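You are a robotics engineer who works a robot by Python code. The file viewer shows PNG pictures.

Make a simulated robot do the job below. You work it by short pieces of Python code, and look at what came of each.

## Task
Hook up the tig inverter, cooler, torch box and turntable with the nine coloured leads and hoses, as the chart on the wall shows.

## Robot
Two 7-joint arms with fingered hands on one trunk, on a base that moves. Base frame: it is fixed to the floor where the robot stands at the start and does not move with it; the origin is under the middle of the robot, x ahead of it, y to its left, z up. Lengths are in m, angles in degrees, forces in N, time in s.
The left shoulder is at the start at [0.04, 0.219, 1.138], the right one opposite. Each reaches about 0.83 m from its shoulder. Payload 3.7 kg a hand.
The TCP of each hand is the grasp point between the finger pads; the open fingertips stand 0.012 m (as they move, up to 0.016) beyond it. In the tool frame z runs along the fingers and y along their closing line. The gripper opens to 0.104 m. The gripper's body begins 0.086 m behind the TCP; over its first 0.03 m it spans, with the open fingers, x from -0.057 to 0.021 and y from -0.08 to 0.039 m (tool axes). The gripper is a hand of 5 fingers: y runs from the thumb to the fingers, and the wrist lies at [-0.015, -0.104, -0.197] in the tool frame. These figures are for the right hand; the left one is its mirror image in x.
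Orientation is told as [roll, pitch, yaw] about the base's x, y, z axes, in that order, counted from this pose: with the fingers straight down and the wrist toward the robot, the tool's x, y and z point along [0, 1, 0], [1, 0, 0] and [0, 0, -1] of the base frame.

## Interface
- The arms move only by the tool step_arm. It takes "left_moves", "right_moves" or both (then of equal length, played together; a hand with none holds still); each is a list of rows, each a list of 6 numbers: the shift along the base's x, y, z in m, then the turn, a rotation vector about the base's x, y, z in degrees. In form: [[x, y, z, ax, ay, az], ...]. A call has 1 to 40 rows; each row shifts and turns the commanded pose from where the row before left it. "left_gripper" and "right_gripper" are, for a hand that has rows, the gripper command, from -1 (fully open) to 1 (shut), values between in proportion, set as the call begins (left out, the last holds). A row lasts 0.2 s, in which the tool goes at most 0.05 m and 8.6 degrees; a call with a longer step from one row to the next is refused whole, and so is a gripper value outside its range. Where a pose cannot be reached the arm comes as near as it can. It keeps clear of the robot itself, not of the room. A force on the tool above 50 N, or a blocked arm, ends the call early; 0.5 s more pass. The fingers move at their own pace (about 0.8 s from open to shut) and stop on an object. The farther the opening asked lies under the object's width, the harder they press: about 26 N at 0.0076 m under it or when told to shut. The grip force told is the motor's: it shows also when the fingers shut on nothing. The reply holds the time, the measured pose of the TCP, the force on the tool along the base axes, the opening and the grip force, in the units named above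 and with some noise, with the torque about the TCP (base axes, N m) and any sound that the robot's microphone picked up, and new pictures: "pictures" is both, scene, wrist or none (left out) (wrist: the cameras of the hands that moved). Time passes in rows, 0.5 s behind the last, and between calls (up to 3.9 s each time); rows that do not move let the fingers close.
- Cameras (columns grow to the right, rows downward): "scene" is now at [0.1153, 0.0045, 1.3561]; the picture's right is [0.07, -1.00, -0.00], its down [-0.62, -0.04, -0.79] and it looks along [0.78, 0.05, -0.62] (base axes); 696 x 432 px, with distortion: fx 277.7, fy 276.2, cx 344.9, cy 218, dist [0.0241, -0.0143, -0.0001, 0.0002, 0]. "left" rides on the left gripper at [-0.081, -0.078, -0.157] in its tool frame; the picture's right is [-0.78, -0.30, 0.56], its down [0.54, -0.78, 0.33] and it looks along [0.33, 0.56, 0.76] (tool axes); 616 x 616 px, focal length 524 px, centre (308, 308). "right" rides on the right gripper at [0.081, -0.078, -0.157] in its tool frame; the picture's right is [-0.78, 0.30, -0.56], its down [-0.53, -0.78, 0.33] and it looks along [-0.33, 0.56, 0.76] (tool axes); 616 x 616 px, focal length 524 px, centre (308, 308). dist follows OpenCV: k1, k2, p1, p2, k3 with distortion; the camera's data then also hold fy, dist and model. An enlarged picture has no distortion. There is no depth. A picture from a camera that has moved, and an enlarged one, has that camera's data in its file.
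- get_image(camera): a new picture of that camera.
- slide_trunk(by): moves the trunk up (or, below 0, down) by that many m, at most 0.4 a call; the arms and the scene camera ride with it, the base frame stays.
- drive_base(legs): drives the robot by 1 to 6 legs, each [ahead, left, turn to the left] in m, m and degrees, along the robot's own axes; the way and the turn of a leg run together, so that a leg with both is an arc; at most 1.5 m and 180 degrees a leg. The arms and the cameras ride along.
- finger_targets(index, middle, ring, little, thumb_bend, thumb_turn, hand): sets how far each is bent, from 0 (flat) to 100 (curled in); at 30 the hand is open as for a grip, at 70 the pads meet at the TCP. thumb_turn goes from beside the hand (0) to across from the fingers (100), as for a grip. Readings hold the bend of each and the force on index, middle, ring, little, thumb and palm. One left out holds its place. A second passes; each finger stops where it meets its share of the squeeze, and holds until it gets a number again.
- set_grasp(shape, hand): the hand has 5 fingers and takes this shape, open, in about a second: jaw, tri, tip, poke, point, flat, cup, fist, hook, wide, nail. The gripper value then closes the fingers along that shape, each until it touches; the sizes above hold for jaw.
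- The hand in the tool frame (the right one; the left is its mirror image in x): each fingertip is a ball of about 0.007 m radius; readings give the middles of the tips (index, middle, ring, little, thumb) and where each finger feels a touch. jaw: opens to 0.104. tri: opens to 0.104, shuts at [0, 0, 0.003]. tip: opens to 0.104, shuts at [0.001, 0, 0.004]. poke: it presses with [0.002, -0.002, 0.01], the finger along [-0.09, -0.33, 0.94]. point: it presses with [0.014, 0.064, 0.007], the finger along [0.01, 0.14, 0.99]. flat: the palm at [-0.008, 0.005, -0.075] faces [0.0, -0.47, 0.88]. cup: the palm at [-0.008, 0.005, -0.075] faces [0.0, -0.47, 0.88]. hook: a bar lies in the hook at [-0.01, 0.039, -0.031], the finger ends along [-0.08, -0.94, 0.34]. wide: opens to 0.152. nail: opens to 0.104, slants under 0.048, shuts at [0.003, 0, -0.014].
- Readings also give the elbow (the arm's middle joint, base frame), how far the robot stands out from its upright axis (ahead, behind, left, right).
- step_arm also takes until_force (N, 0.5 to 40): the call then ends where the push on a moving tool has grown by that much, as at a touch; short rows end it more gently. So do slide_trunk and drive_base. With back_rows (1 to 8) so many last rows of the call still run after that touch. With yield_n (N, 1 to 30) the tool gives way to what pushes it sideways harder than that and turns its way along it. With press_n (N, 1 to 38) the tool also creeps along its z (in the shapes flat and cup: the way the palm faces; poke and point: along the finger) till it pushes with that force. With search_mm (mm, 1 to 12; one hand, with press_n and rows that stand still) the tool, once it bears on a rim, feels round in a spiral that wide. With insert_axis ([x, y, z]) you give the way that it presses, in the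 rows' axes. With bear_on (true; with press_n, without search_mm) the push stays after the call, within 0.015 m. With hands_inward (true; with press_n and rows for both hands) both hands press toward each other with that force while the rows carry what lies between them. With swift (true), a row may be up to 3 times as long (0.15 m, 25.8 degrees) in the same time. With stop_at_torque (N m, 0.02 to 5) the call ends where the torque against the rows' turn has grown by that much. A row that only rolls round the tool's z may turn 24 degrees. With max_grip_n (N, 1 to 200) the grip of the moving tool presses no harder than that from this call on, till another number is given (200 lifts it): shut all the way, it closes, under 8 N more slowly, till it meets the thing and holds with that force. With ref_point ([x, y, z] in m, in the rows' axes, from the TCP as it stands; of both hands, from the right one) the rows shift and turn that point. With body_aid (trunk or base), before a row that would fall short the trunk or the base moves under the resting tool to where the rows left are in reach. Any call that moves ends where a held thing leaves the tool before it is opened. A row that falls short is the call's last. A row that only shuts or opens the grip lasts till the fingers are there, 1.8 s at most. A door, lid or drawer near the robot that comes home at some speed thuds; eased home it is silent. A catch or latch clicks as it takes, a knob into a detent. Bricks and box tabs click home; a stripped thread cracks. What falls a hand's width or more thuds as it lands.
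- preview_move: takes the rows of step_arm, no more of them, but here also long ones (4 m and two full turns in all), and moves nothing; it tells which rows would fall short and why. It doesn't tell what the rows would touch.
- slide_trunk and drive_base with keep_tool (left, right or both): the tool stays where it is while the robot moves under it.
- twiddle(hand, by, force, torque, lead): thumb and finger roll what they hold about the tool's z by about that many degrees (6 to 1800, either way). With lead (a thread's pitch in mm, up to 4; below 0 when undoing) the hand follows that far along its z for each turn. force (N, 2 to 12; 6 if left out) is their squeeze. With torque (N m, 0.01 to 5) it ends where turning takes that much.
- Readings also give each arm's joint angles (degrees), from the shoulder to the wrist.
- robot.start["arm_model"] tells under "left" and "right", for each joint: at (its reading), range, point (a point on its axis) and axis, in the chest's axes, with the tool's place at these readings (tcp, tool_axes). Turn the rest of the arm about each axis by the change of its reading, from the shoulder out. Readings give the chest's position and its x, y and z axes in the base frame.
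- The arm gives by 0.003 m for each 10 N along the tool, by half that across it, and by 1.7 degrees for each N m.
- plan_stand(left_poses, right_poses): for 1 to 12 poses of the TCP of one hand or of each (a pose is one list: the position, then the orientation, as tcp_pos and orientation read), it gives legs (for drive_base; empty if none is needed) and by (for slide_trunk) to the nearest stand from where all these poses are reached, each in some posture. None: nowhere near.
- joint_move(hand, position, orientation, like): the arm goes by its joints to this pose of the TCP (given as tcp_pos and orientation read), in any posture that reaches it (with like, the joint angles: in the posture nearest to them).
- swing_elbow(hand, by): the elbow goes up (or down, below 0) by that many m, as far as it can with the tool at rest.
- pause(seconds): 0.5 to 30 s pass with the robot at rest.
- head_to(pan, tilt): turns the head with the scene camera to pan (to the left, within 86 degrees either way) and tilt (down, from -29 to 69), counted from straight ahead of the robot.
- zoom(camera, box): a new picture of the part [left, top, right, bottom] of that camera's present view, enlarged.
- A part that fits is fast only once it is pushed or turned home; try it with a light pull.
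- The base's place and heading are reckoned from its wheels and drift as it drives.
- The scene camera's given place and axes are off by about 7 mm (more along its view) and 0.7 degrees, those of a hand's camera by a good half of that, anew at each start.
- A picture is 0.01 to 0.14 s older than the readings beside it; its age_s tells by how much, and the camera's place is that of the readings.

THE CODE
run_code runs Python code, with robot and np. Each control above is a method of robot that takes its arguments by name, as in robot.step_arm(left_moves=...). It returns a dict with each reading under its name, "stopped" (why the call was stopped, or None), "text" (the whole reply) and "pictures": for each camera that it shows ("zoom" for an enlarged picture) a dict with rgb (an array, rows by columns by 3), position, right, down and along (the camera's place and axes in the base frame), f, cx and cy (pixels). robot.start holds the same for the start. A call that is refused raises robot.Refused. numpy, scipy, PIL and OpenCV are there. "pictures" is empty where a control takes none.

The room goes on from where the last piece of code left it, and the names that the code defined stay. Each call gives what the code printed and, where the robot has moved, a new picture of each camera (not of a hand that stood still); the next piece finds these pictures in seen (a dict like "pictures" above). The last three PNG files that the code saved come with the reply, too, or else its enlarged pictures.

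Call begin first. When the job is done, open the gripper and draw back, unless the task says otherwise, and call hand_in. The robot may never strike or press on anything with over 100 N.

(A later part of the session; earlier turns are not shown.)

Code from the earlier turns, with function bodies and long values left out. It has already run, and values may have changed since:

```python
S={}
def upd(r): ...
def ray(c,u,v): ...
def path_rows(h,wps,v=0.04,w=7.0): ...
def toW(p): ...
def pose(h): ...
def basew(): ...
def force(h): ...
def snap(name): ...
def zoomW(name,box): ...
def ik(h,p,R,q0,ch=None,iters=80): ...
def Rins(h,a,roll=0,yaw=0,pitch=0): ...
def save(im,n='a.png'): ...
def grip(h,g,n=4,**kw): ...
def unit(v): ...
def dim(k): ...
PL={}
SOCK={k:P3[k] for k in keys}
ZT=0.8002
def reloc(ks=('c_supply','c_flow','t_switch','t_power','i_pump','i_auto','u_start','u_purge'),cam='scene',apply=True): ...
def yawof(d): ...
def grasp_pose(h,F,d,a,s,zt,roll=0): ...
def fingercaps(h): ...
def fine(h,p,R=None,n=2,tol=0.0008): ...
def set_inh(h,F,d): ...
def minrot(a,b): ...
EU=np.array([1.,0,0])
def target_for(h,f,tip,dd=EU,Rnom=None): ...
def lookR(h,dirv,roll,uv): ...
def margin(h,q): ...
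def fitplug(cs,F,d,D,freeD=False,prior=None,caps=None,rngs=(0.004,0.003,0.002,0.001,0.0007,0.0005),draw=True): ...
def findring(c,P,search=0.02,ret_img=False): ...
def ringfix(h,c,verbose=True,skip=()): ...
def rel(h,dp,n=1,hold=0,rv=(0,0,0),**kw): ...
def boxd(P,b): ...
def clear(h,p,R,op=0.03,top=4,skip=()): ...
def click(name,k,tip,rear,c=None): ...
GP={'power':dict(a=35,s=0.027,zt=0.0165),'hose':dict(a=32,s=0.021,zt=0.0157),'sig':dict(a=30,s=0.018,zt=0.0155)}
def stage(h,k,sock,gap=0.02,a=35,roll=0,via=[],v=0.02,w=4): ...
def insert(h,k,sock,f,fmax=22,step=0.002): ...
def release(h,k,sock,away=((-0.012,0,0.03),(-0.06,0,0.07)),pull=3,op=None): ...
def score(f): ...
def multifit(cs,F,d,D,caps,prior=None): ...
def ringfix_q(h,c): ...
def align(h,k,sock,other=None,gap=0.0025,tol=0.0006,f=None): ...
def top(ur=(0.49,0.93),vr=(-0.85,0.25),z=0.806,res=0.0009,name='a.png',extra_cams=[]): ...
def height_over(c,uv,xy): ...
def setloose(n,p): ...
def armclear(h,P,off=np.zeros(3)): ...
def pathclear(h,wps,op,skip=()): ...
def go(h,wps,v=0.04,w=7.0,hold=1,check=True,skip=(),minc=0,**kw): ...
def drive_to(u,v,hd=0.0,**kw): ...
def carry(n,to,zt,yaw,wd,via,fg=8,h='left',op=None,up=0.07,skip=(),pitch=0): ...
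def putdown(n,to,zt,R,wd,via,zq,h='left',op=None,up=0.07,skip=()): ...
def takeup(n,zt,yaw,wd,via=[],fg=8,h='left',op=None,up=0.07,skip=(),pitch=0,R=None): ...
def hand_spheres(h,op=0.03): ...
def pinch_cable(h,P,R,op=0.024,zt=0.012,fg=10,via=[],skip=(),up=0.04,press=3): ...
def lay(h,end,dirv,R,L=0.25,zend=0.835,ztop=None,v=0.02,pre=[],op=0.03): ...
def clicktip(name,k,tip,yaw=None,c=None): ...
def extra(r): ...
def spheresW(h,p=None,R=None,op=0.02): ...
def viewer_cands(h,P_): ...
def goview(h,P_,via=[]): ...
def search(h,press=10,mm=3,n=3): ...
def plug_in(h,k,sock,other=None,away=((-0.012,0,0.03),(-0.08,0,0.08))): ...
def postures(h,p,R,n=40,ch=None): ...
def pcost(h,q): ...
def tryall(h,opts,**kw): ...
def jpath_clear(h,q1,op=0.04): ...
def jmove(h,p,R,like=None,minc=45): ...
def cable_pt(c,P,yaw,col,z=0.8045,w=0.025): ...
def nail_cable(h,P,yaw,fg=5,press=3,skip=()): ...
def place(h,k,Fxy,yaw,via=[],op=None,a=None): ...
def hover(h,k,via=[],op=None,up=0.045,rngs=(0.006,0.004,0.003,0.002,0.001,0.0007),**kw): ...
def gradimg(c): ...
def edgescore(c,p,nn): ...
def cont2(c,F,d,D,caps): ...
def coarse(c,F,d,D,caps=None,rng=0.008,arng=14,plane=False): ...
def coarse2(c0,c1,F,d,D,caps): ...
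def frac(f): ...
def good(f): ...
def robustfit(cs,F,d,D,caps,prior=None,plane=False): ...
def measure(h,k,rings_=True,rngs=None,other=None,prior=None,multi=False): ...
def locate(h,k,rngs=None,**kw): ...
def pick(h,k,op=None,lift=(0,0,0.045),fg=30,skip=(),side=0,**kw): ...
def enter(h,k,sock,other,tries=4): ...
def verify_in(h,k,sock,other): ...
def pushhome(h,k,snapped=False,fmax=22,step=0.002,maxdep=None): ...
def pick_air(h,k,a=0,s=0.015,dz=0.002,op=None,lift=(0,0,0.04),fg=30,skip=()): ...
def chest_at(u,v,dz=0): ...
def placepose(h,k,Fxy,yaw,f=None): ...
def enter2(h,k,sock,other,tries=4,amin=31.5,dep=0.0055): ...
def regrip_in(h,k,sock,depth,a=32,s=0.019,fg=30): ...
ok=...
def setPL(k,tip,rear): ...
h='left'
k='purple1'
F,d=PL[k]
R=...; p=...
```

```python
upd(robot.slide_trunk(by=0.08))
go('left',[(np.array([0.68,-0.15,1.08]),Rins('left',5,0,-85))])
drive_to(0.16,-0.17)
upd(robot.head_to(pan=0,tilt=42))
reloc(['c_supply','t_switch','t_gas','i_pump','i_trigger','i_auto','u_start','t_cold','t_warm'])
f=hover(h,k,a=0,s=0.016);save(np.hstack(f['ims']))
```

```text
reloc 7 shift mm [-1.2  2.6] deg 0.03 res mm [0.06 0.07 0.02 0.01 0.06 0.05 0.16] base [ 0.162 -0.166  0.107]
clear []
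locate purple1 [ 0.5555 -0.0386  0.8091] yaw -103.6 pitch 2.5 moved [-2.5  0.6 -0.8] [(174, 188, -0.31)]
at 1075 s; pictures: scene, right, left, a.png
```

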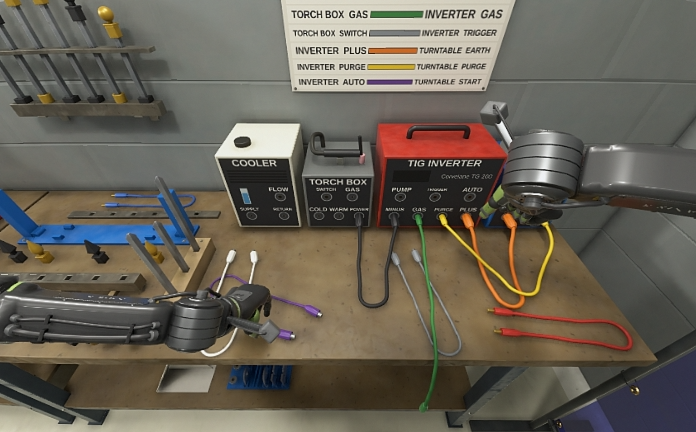

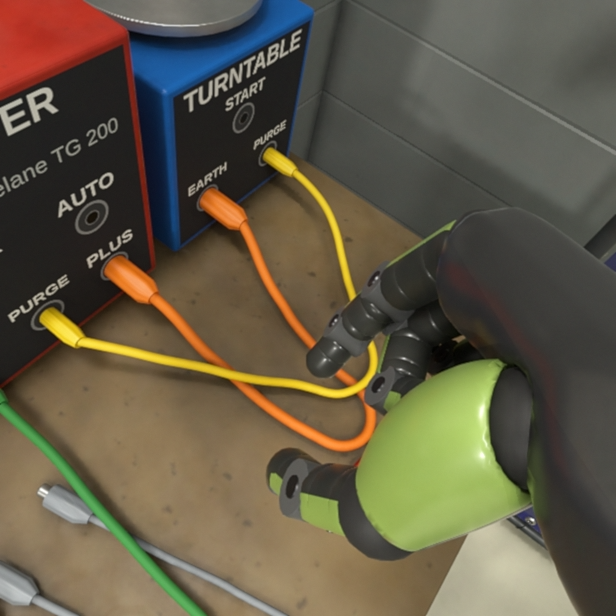

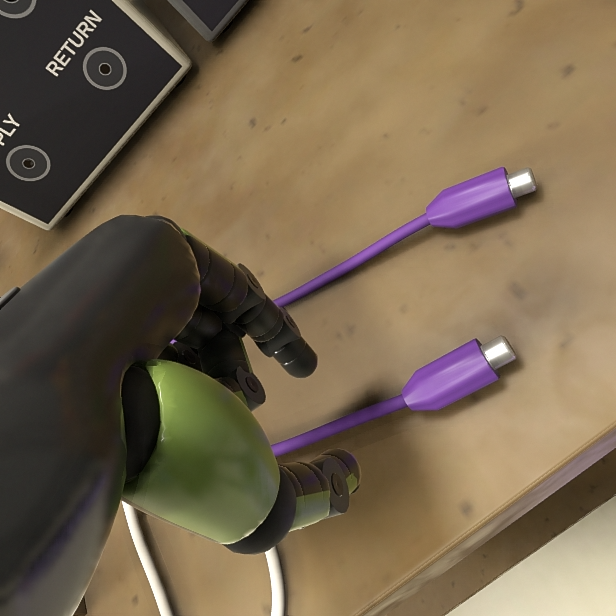

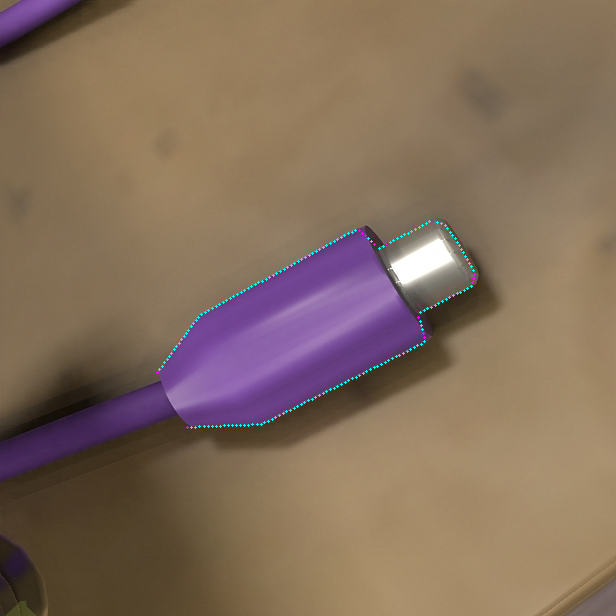

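```python
f=pick(h,k,a=0,s=0.015)
assert good(f)
go(h,[(np.array([0.61,0.0,1.0]),Rins(h,0,0,-95,-20)),(np.array([0.65,0.03,1.12]),Rins(h,0,0,-85,-40))],v=0.015,w=4,hold=3)
print(S[h+'_finger forces'],force(h))
save(zoomW('scene',[150,150,400,380])['rgb'])
```

```text
at [1.  1.2 0.2] [-0.9 -0.4  1.4] [0.6, 0.0, 0.0, 0.0, 0.1, 0.1]
shut 0.0113 [24.8, 0.0, 0.0, 0.0, 24.2, 0.0] [-0.   0.3  0.4] []
lifted 0.0113 [24.5, 0.0, 0.0, 0.1, 24.6, 0.0]
  tip [ 0.5501 -0.048   0.8555] yaw -107.1 pitch 4.6 | toolF [-17.2  -2.1   1.3] a -4.6 dy -0.06 [(77, 95, -0.29)] 
[25.1, 0.0, 0.1, 0.1, 25.0, 0.0] [-0.4424 -0.0651 -0.1   ]
at 1090 s; pictures: scene, left, a.png
```

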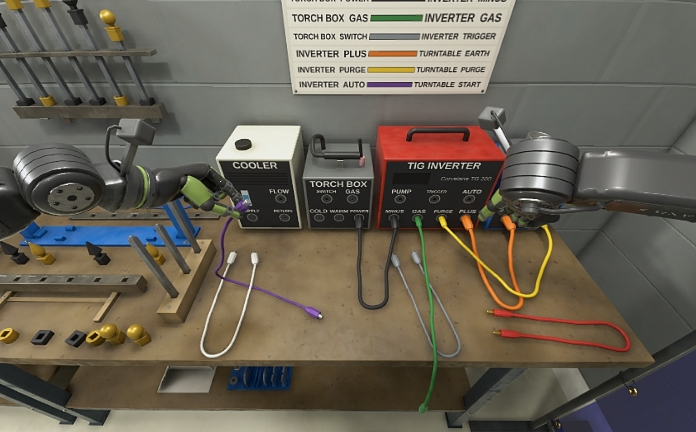

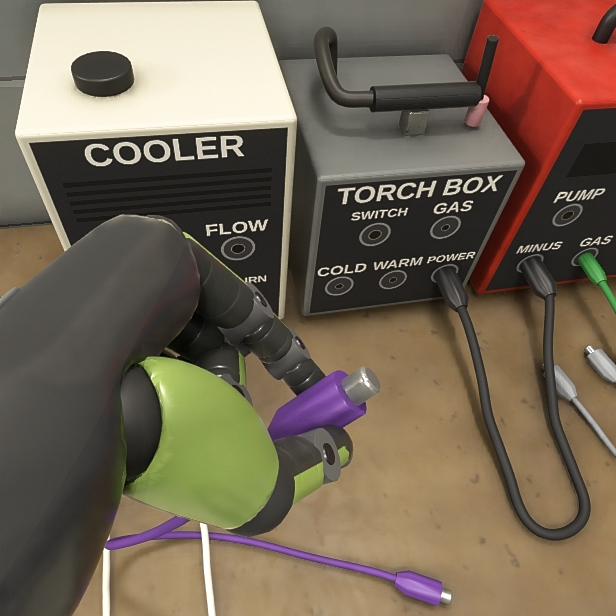

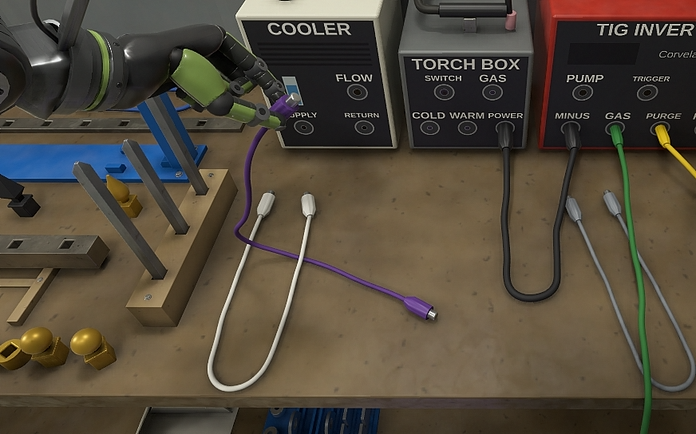

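```python
go(h,[(np.array([0.70,0.07,1.25]),Rins(h,0,0,-80,-50)),(np.array([0.71,0.07,1.36]),Rins(h,0,0,-75,-60))],v=0.012,w=4,hold=3)
print(S[h+'_finger forces'],force(h),S[h+'_joint angles'])
save(zoomW('scene',[150,150,400,380])['rgb'])
```

```text
[25.1, 0.0, 0.1, 0.1, 25.0, 0.0] [ 0.6012 -0.0923 -0.8   ] [121.7, 64.3, -89.2, 91.2, 109.1, -52.5, 67.3]
at 1096 s; pictures: scene, left, a.png
```

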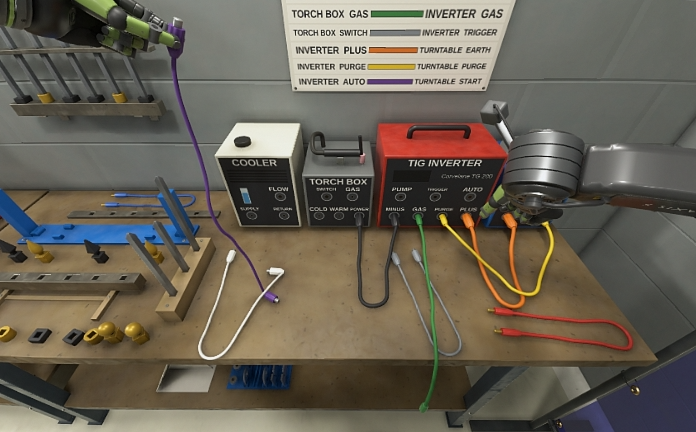

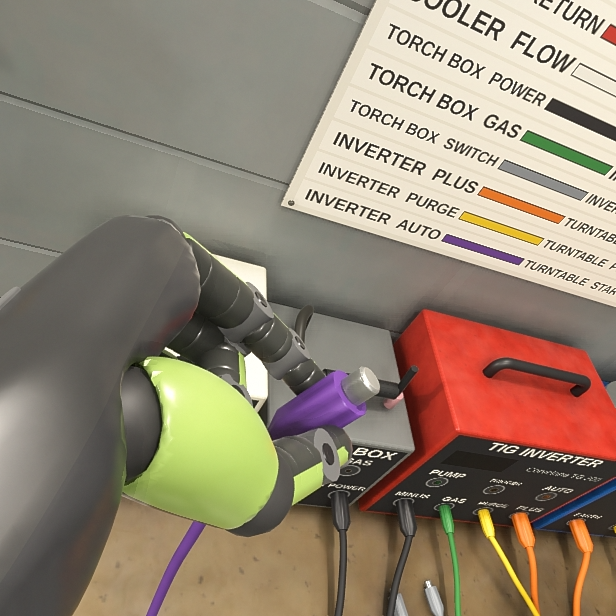

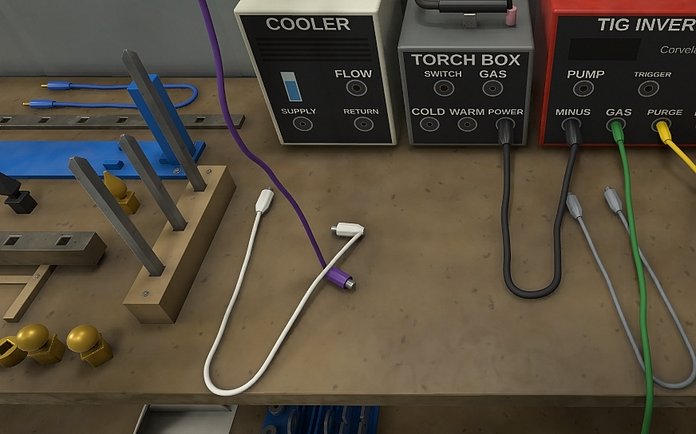

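```python
go(h,[(np.array([0.70,0.10,1.40]),Rins(h,0,0,-75,-65)),(np.array([0.69,0.10,1.47]),Rins(h,0,0,-72,-70))],v=0.008,w=3,hold=6)
print(S[h+'_finger forces'],force(h),S[h+'_joint angles'])
save(zoomW('scene',[150,150,400,380])['rgb'])
```

```text
[25.2, 0.0, 0.0, 0.0, 25.1, 0.1] [-0.57    0.1873 -0.8   ] [128.6, 62.5, -83.9, 81.6, 113.6, -58.6, 71.0]
at 1101 s; pictures: scene, left, a.png
```

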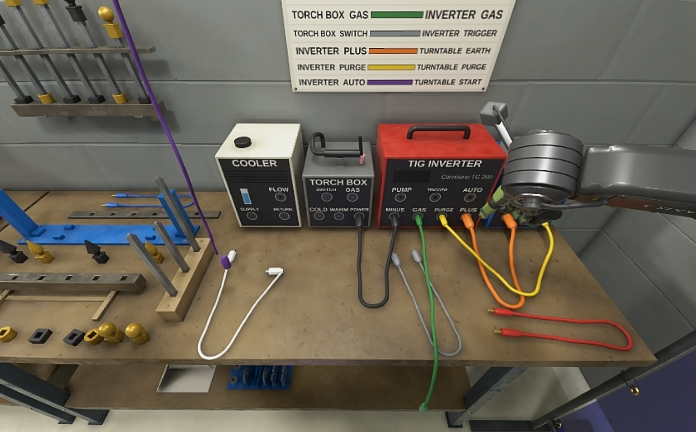

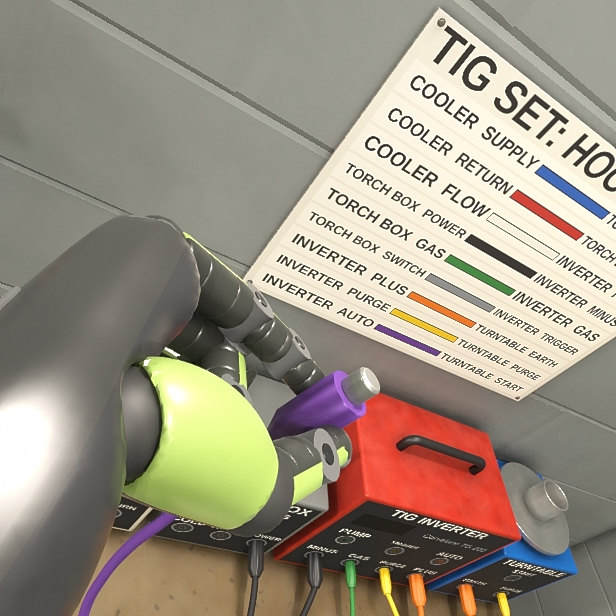

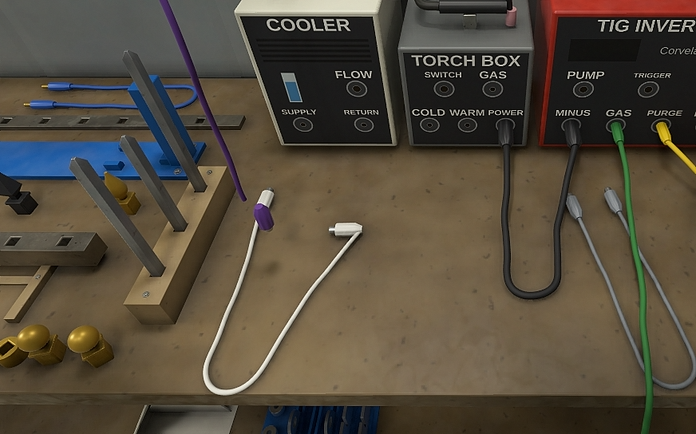

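```python
upd(robot.pause(seconds=2))
go(h,[(np.array([0.66,0.10,1.48]),None)],v=0.008,hold=2)
print(toW(S['right_elbow']),pose('right')[0])
drive_to(0.20,-0.30);print(basew(),toW(S['right_elbow']),pose(h)[0])
upd(robot.pause(seconds=4))
save(zoomW('scene',[120,150,420,400])['rgb'])
```

```text
[ 0.3906 -0.6305  1.3044] [ 0.6593 -0.437   1.1007]
(np.float64(0.19789380477675597), np.float64(-0.30108370463145), np.float64(0.006719896953750748)) [ 0.4272 -0.7643  1.3025] [ 0.6979 -0.0342  1.4812]
at 1115 s; pictures: scene, right, left, a.png
```

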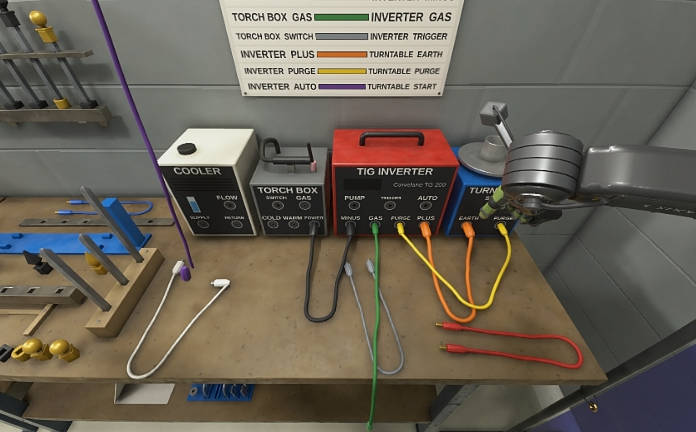

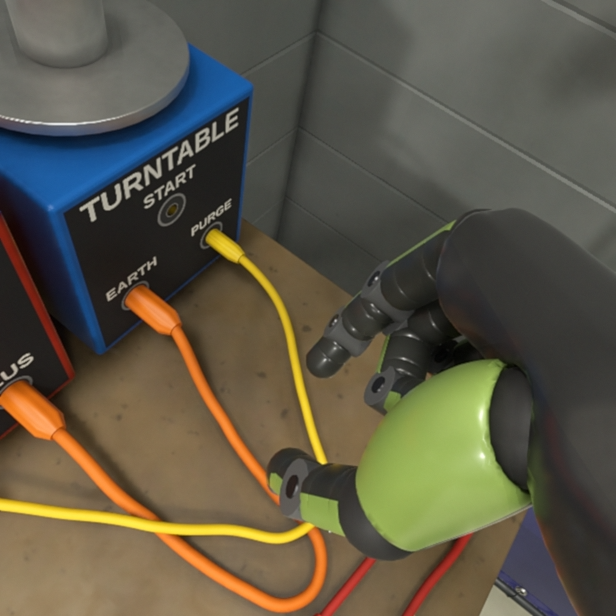

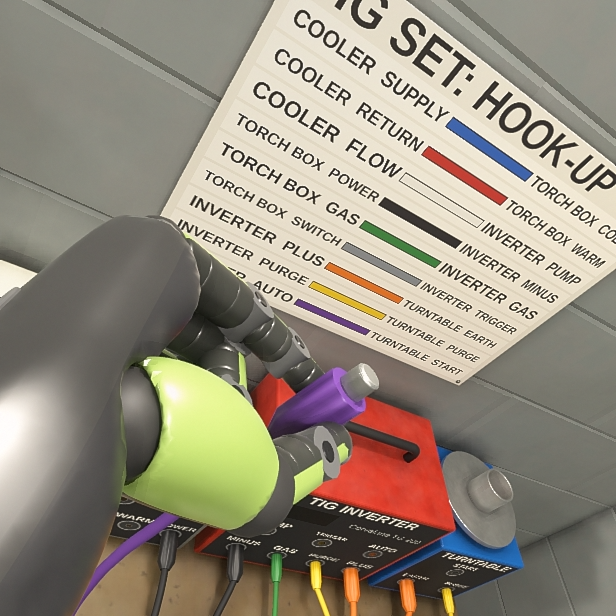

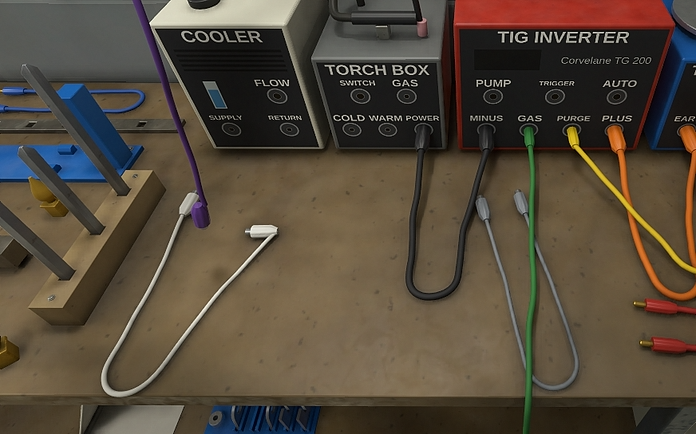

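```python
c=snap('scene');o,d_=ray(c,186,281);t=(0.69-o[0])/d_[0];print(o+t*d_)
drive_to(0.205,-0.35);print(basew(),toW(S['right_elbow']),pose(h)[0])
wps=[(np.array([0.68,-0.10,1.45]),Rins(h,0,0,-72,-68)),(np.array([0.68,-0.14,1.38]),Rins(h,0,0,-75,-60)),(np.array([0.66,-0.24,1.25]),Rins(h,0,0,-80,-45)),(np.array([0.62,-0.34,1.10]),Rins(h,0,0,-75,-25))]
rows=path_rows(h,wps,0.1,15)[0];print(robot.preview_move(left_moves=rows)['text'][:400])
print(pose('right'))
```

```text
[0.69   0.0777 0.8863]
(np.float64(0.2058175024503965), np.float64(-0.3503190071610044), np.float64(-0.19328010304624854)) [ 0.4333 -0.8112  1.3031] [ 0.7058 -0.0865  1.4811]
every row is in reach
left fingertips at the last pose, as now bent (base frame): [[0.706, -0.131, 1.096], [0.675, -0.109, 1.15], [0.663, -0.095, 1.148], [0.655, -0.086, 1.147], [0.683, -0.144, 1.098]]
(array([ 0.7021, -0.6227,  1.0993]), array([[ 0.8524,  0.3356,  0.4011],
       [ 0.3036, -0.942 ,  0.1429],
       [ 0.4258,  0.    , -0.9048]]))
at 1122 s; pictures: scene, right, left
```

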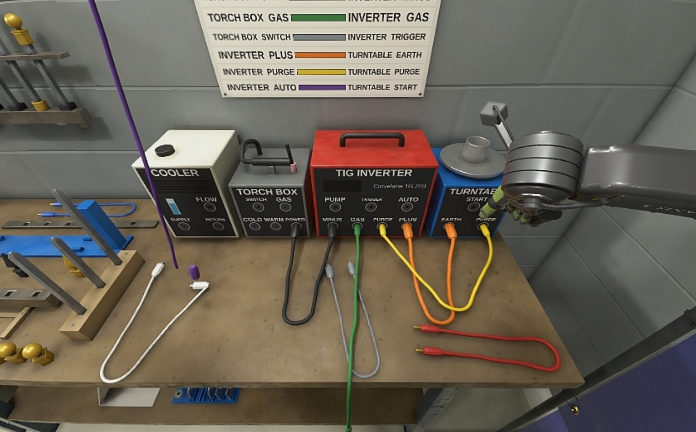

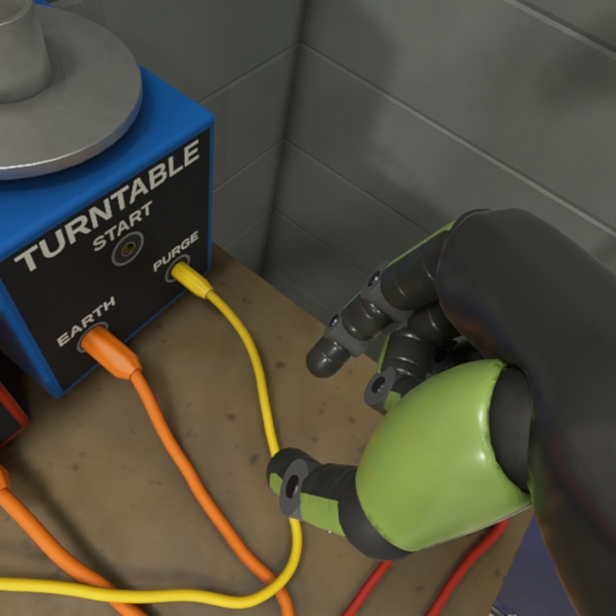

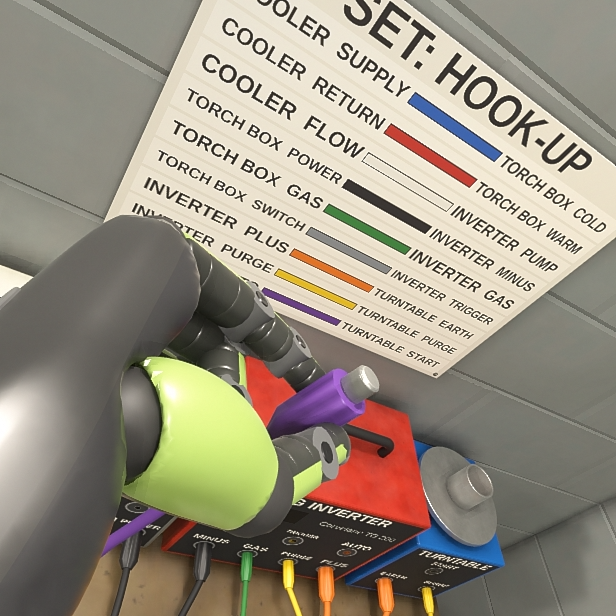

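```python
go('right',[(np.array([0.70,-0.72,1.12]),None)])
go(h,[(np.array([0.685,-0.09,1.41]),Rins(h,0,0,-72,-66))],v=0.015,w=3,hold=8)
go(h,[(np.array([0.68,-0.14,1.34]),Rins(h,0,0,-75,-58)),(np.array([0.66,-0.24,1.22]),Rins(h,0,0,-80,-42)),(np.array([0.62,-0.34,1.08]),Rins(h,0,0,-75,-20))],v=0.015,w=4,hold=2)
upd(robot.slide_trunk(by=-0.08))
f=measure(h,k,rings_=False)
top()
```

```text
tip [ 0.625  -0.3664  1.0097] yaw -75.9 pitch 26.7 | toolF [-16.5  -1.1   1.8] a -6.7 dy -0.01 [(77, 91, -0.22)]
at 1139 s; pictures: scene, right, left, a.png
```

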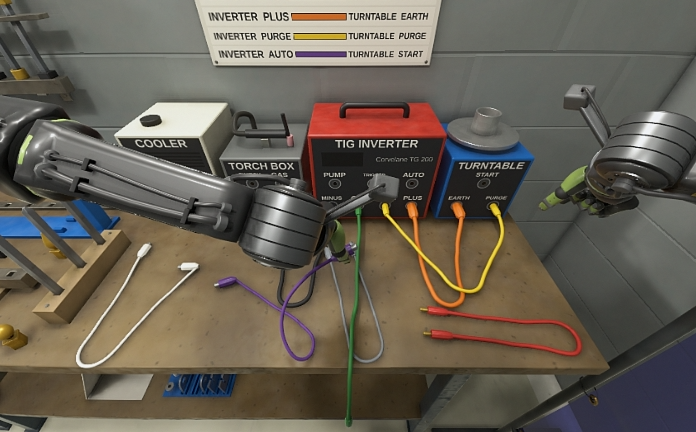

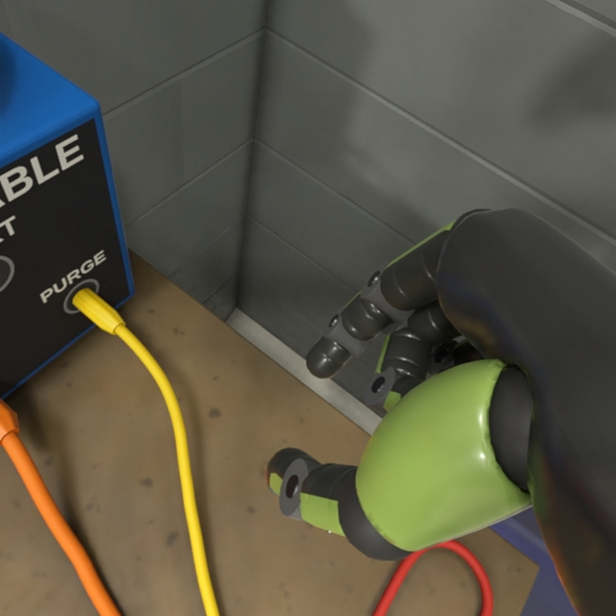

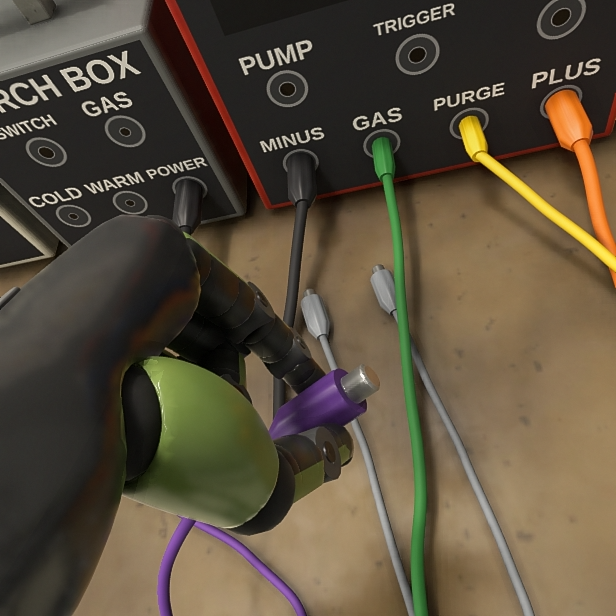

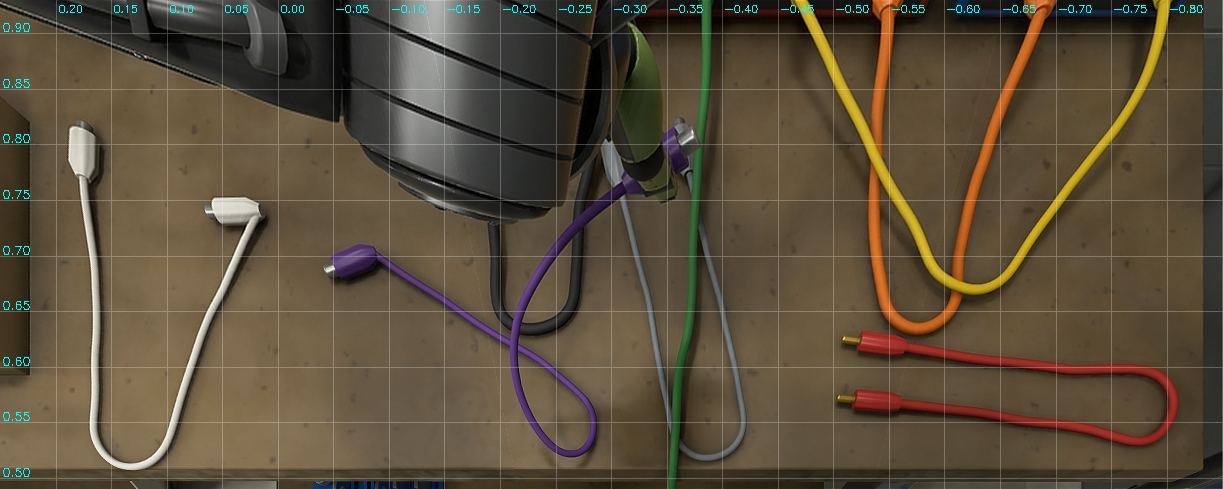

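```python
go(h,[(np.array([0.66,-0.40,0.95]),Rins(h,-6,0,-60,0)),(np.array([0.71,-0.43,0.89]),Rins(h,-6,0,-38,0))],v=0.015,w=4,hold=2)
f=measure(h,k,rings_=False)
place(h,k,(0.735,-0.448),-32)
f=locate(h,k)
p,R=pose('left')
go('left',[(p+[-0.01,0.02,0.08],R),(np.array([0.66,-0.15,1.03]),Rins('left',15,0,-55))])
top()
```

```text
tip [ 0.7296 -0.4474  0.8863] yaw -38.3 pitch -1.0 | toolF [-14.9  -2.3   1. ] a -4.9 dy -0.01 [(73, 87, -0.27)] 
Traceback (most recent call last):
  File "code136", line 3, in <module>
    place(h,k,(0.735,-0.448),-32)
    ~~~~~^^^^^^^^^^^^^^^^^^^^^^^^
  File "code96", line 5, in place
    go(h,via+[(p+[0,0,0.04],R),(p+[0,0,0.012],R)],v=0.02,w=6)
    ~~^^^^^^^^^^^^^^^^^^^^^^^^^^^^^^^^^^^^^^^^^^^^^^^^^^^^^^^
  File "code62", line 36, in go
    if not t.startswith('every row'): raise RuntimeError(t.split('\n')[0])
                                      ^^^^^^^^^^^^^^^^^^^^^^^^^^^^^^^^^^^^
RuntimeError: left hand would fall short: row 3 (row 3: joint 2 at its end (1 is at the shoulder); short by 0.003 m and 0.0 degrees; the last pose is in reach with the trunk moved by -0.05 m; with body_aid the robot looks for a place from which the rows are in reach)
at 1144 s; pictures: scene, left, 1701_zoom.png
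```

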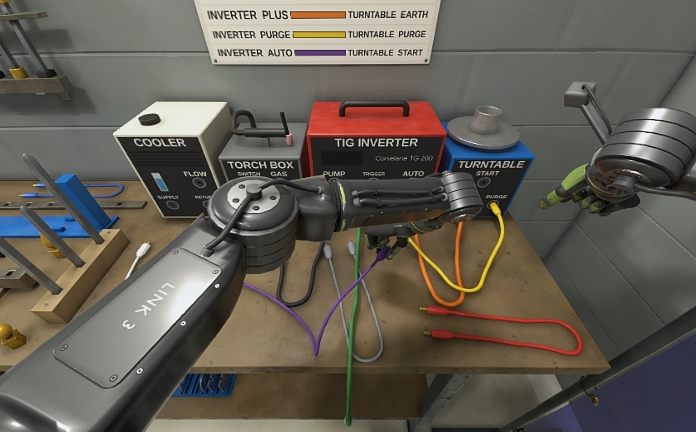

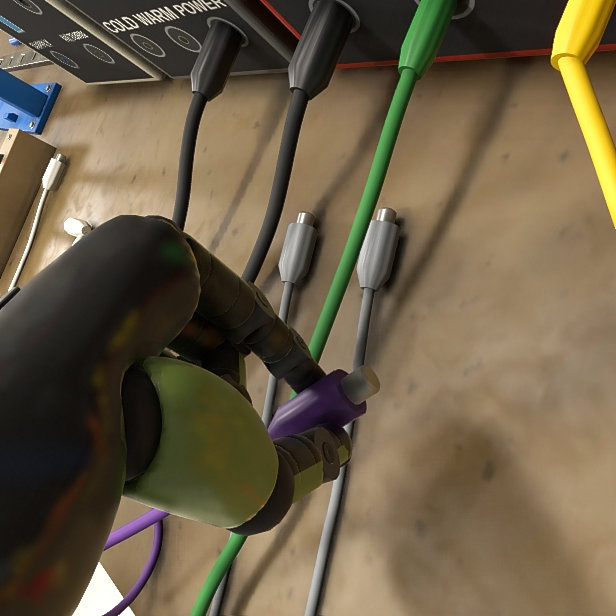

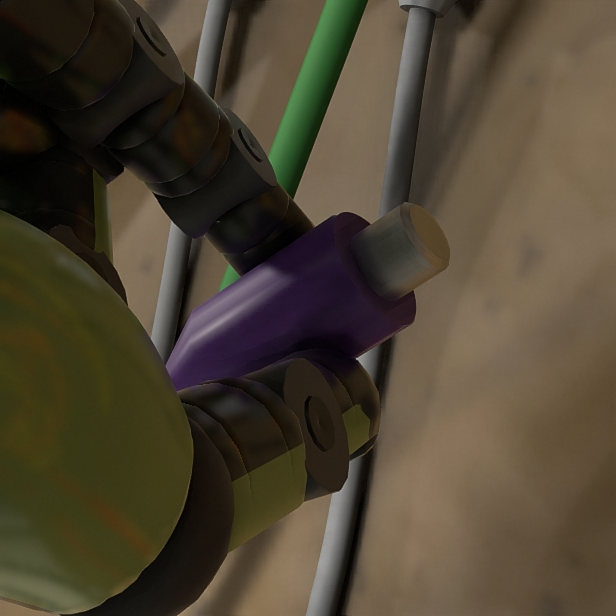

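```python
upd(robot.slide_trunk(by=-0.035))
place(h,k,(0.725,-0.444),-33)
f=locate(h,k)
p,R=pose('left')
go('left',[(p+[-0.01,0.02,0.08],R),(np.array([0.66,-0.15,1.03]),Rins('left',15,0,-55))])
top()
```

```text
locate purple1 [ 0.724  -0.4436  0.8113] yaw -37.3 pitch -10.0 moved [-1.   0.4  1.4] [(143, 157, -0.36)]
at 1154 s; pictures: scene, right, left, a.png
```

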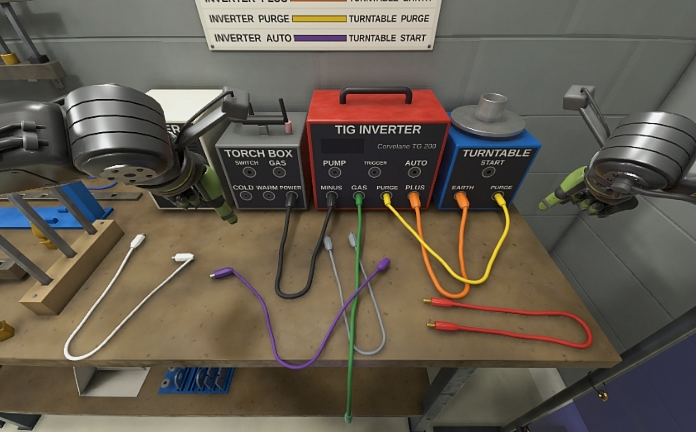

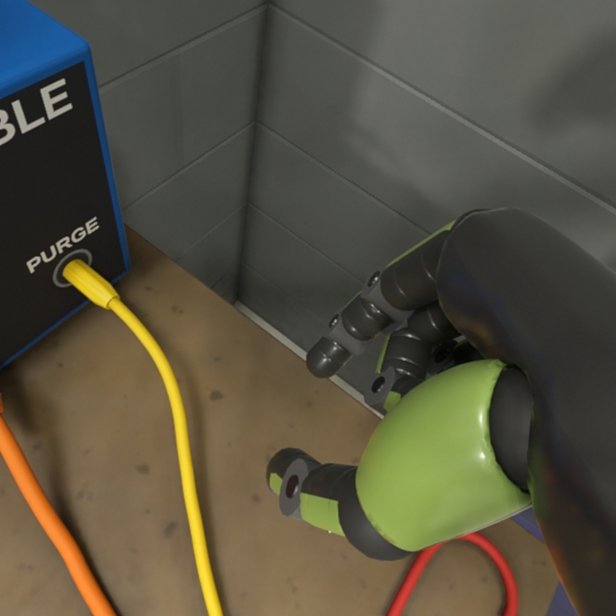

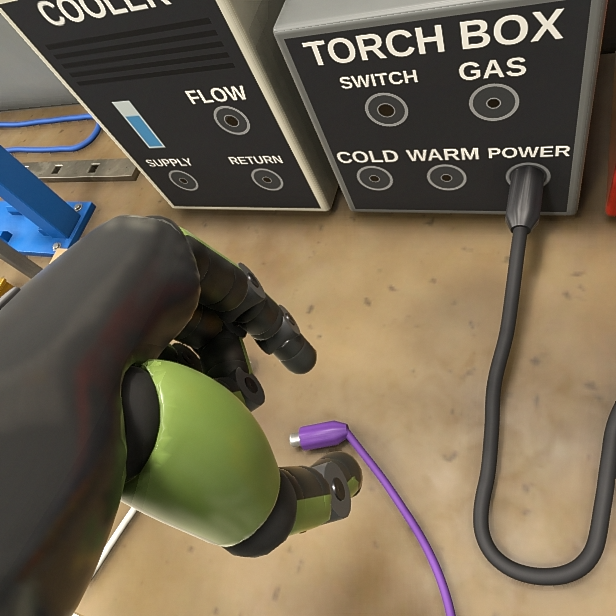

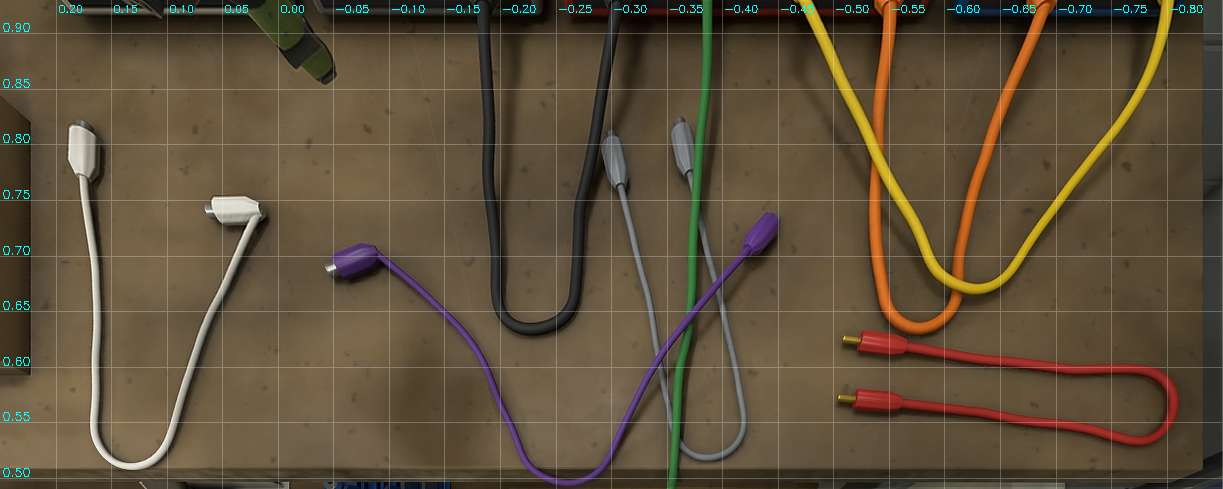

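```python
upd(robot.slide_trunk(by=0.035))
h='right';k='purple1'
f=hover(h,k,via=[(np.array([0.67,-0.52,1.0]),Rins('right',28,0,-5))],a=27);save(np.hstack(f['ims']))
assert good(f)
print(S[h+'_joint angles'])
f=pick(h,k,a=27,s=0.017)
save(np.hstack(f['ims']),'b.png')
```

```text
clear []
locate purple1 [ 0.7255 -0.44    0.8103] yaw -33.5 pitch -7.4 moved [ 1.5  3.6 -1.1] [(154, 170, -0.3)] 
[88.9, -6.7, -111.7, 66.5, -91.0, 113.7, 28.1]
at [-0.1  0.1  0.4] [ 1.1 -0.2  0.7] [0.0, 0.0, 0.1, 0.1, 0.4, 0.0]
shut 0.0152 [10.6, 0.0, 0.1, 0.0, 10.8, 0.1] [-0.2 -0.3 -0.8] []
lifted 0.014 [11.0, 0.0, 0.0, 0.1, 11.2, 0.0]
  tip [ 0.7331 -0.4466  0.8512] yaw -38.5 pitch -20.2 | toolF [12.8 -0.   8.9] a 47.0 dy 0.08 [(91, 95, -0.23)]
at 1168 s; pictures: scene, right, left, a.png, b.png
```

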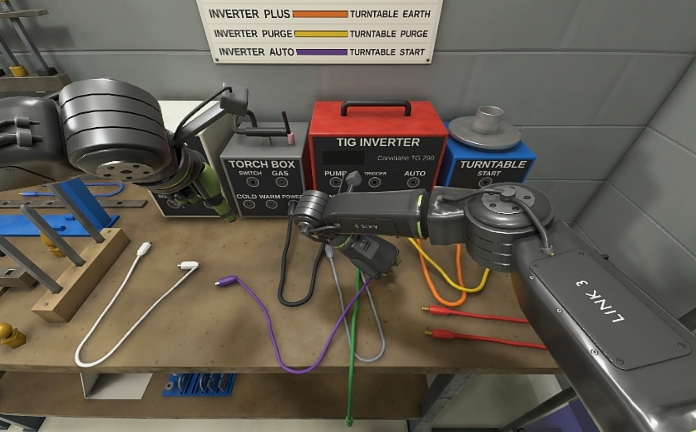

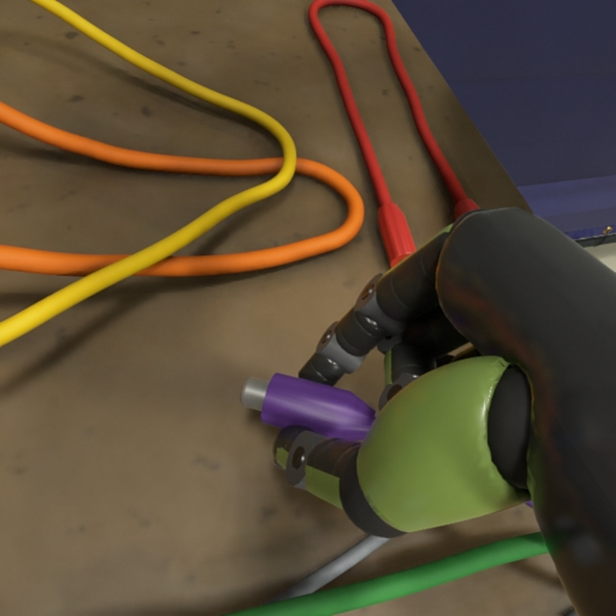

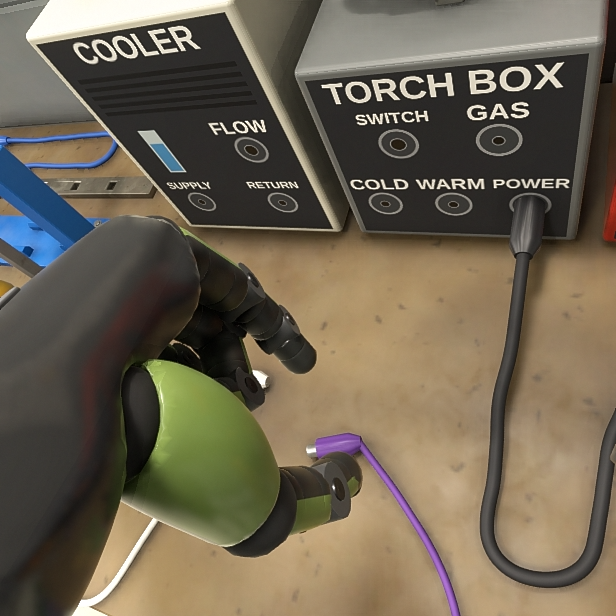

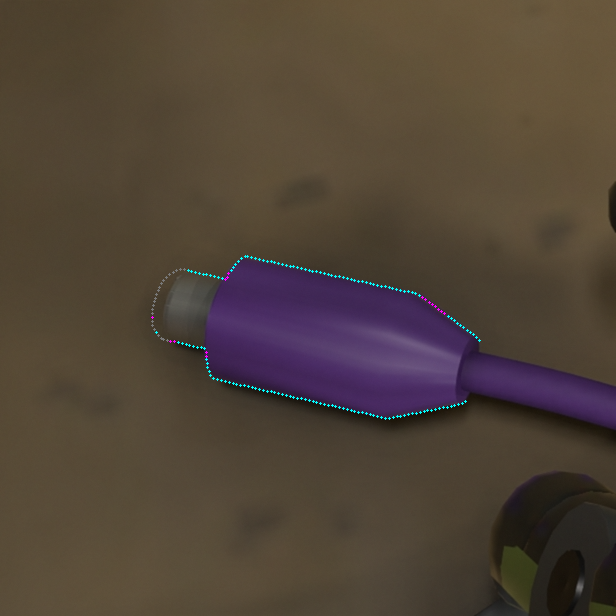

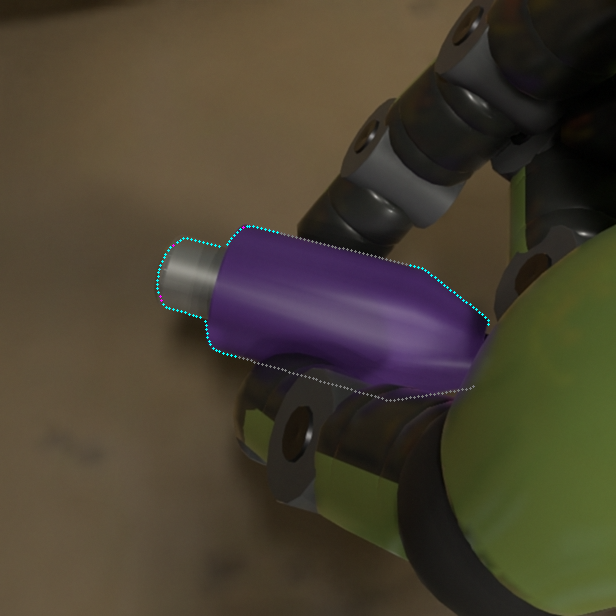

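```python
go(h,[(pose(h)[0]+[0.02,-0.02,0.08],Rins(h,38,0,-10))],v=0.015,w=4)
drive_to(0.222,-0.345)
f=measure(h,k,rings_=False)
stage(h,k,'i_auto',gap=0.025,a=round(f['a']))
goview('left',SOCK['i_auto']-0.03*EU)
f=measure(h,k,other='left');save(np.hstack(f['ims']));print(S[h+'_finger forces'])
```

```text
tip [ 0.7755 -0.4526  0.9371] yaw -14.2 pitch -3.5 | toolF [13.5  0.4 10.4] a 41.3 dy 0.07 [(85, 103, -0.21)] 
clear at seat [(3, 'idx', 'inv'), (5, 'thumb', 'inv'), (12, 'idx1', 'inv'), (23, 'idx2', 'inv')]
[] [103.3, 18.2, -123.8, 86.9, -124.8, 84.5, -3.3] 0.0136
viewer [ 0.8073 -0.2946  0.9251] [-46. -30. -24.] [86.0, 40.0, -113.8, 81.1, 42.0, 23.4, 82.5]
  tip [ 0.8858 -0.5237  0.9382] yaw 2.0 pitch 9.4 | toolF [15.2  0.   8.6] a 31.8 dy 0.04 [(83, 117, -0.25), (78, 103, -0.22)] BAD
[10.5, 0.0, 0.0, 0.1, 10.6, 0.1]
at 1180 s; pictures: scene, right, left, a.png
```

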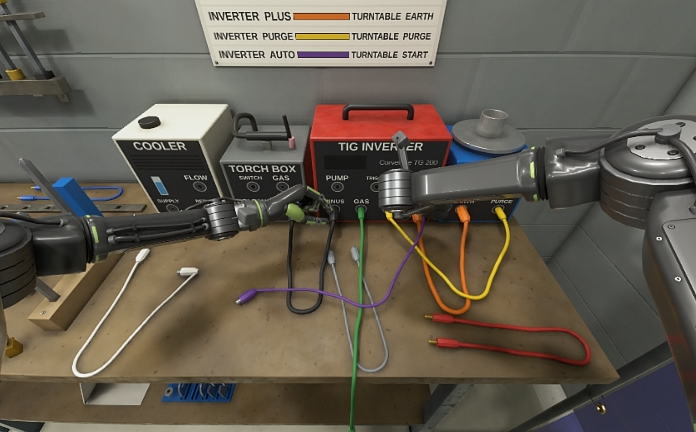

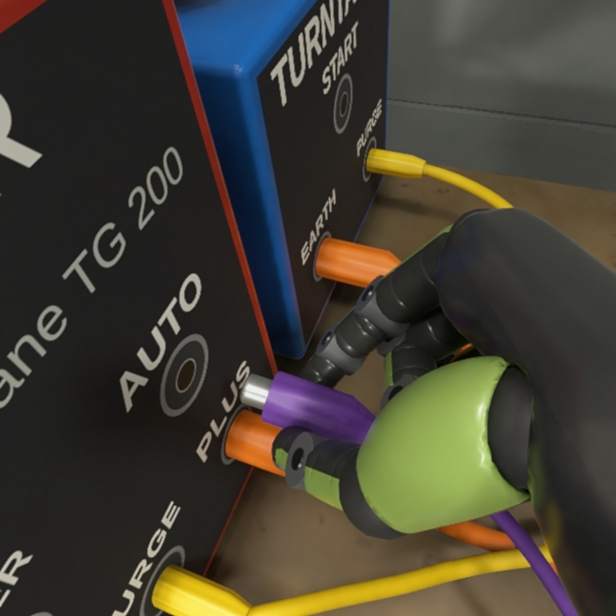

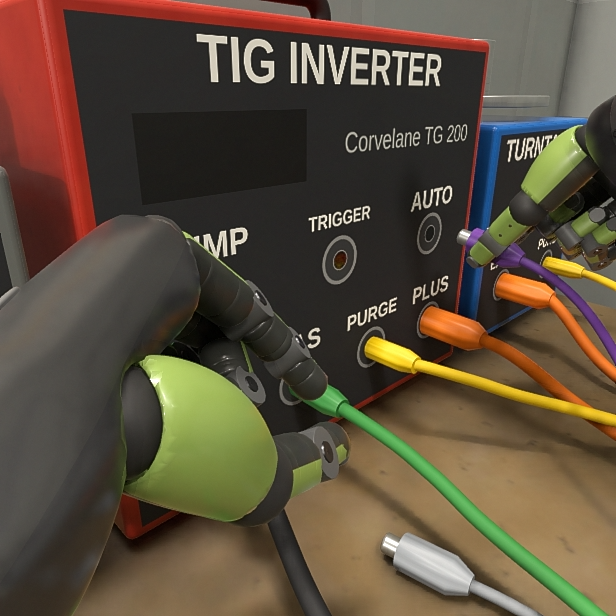

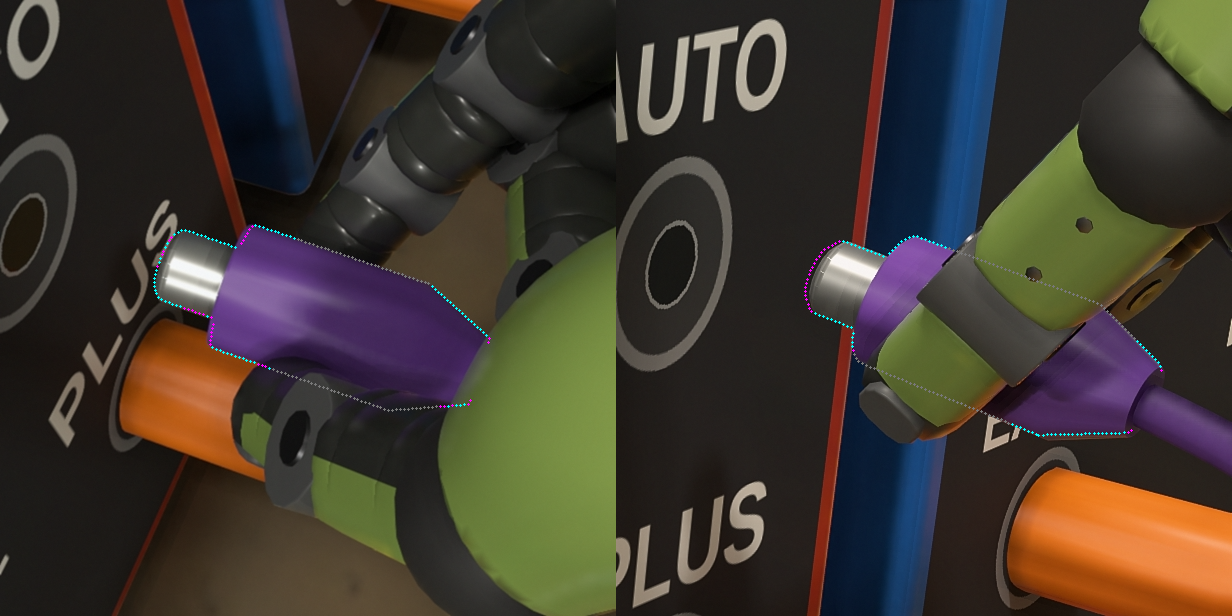

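```python
r=grip(h,1,6,max_grip_n=30);print(S[h+'_finger forces'],S[h+'_opening'],S[h+'_touch'] if h+'_touch' in S else '',extra(r))
```

```text
[10.5, 0.1, 0.0, 0.0, 10.5, 0.0] 0.0136 [[0.0006, 0.0094, 0.0041], None, None, None, [0.0016, -0.0096, 0.0022]] []
at 1181 s; pictures: scene
```

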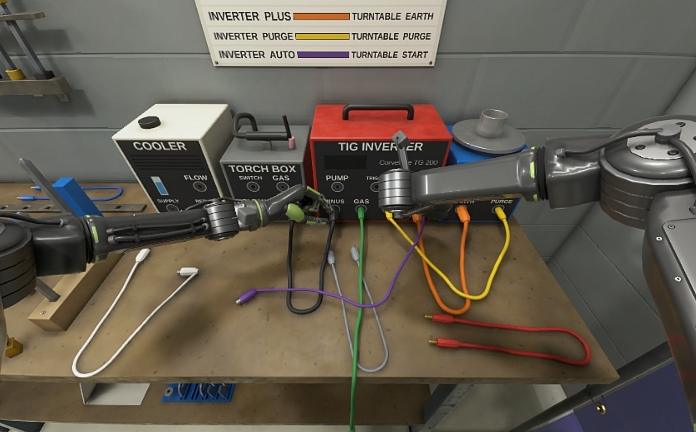

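```python
f=measure(h,k,other='left')
g=fitplug(f['cs'],f['F'],f['d'],dim(k),freeD=True,caps=fingercaps(h),rngs=(0.002,0.0015,0.001,0.0007,0.0005))
print(g['D']*1000,g['st'],g['F'],yawof(g['d']),np.degrees(np.arcsin(g['d'][2])));save(np.hstack(g['ims']))
```

```text
tip [ 0.8859 -0.5237  0.9382] yaw 2.0 pitch 9.4 | toolF [15.2  0.2  8.6] a 31.8 dy 0.04 [(86, 116, -0.26), (78, 103, -0.21)] 
[ 9.4504 27.1715 10.4249  5.226   5.5322  9.4694] [(91, 115, -0.04), (87, 101, 0.04)] [ 0.8758 -0.524   0.9366] 3.069716507699256 9.969830280098684
at 1182 s; pictures: scene, a.png
```

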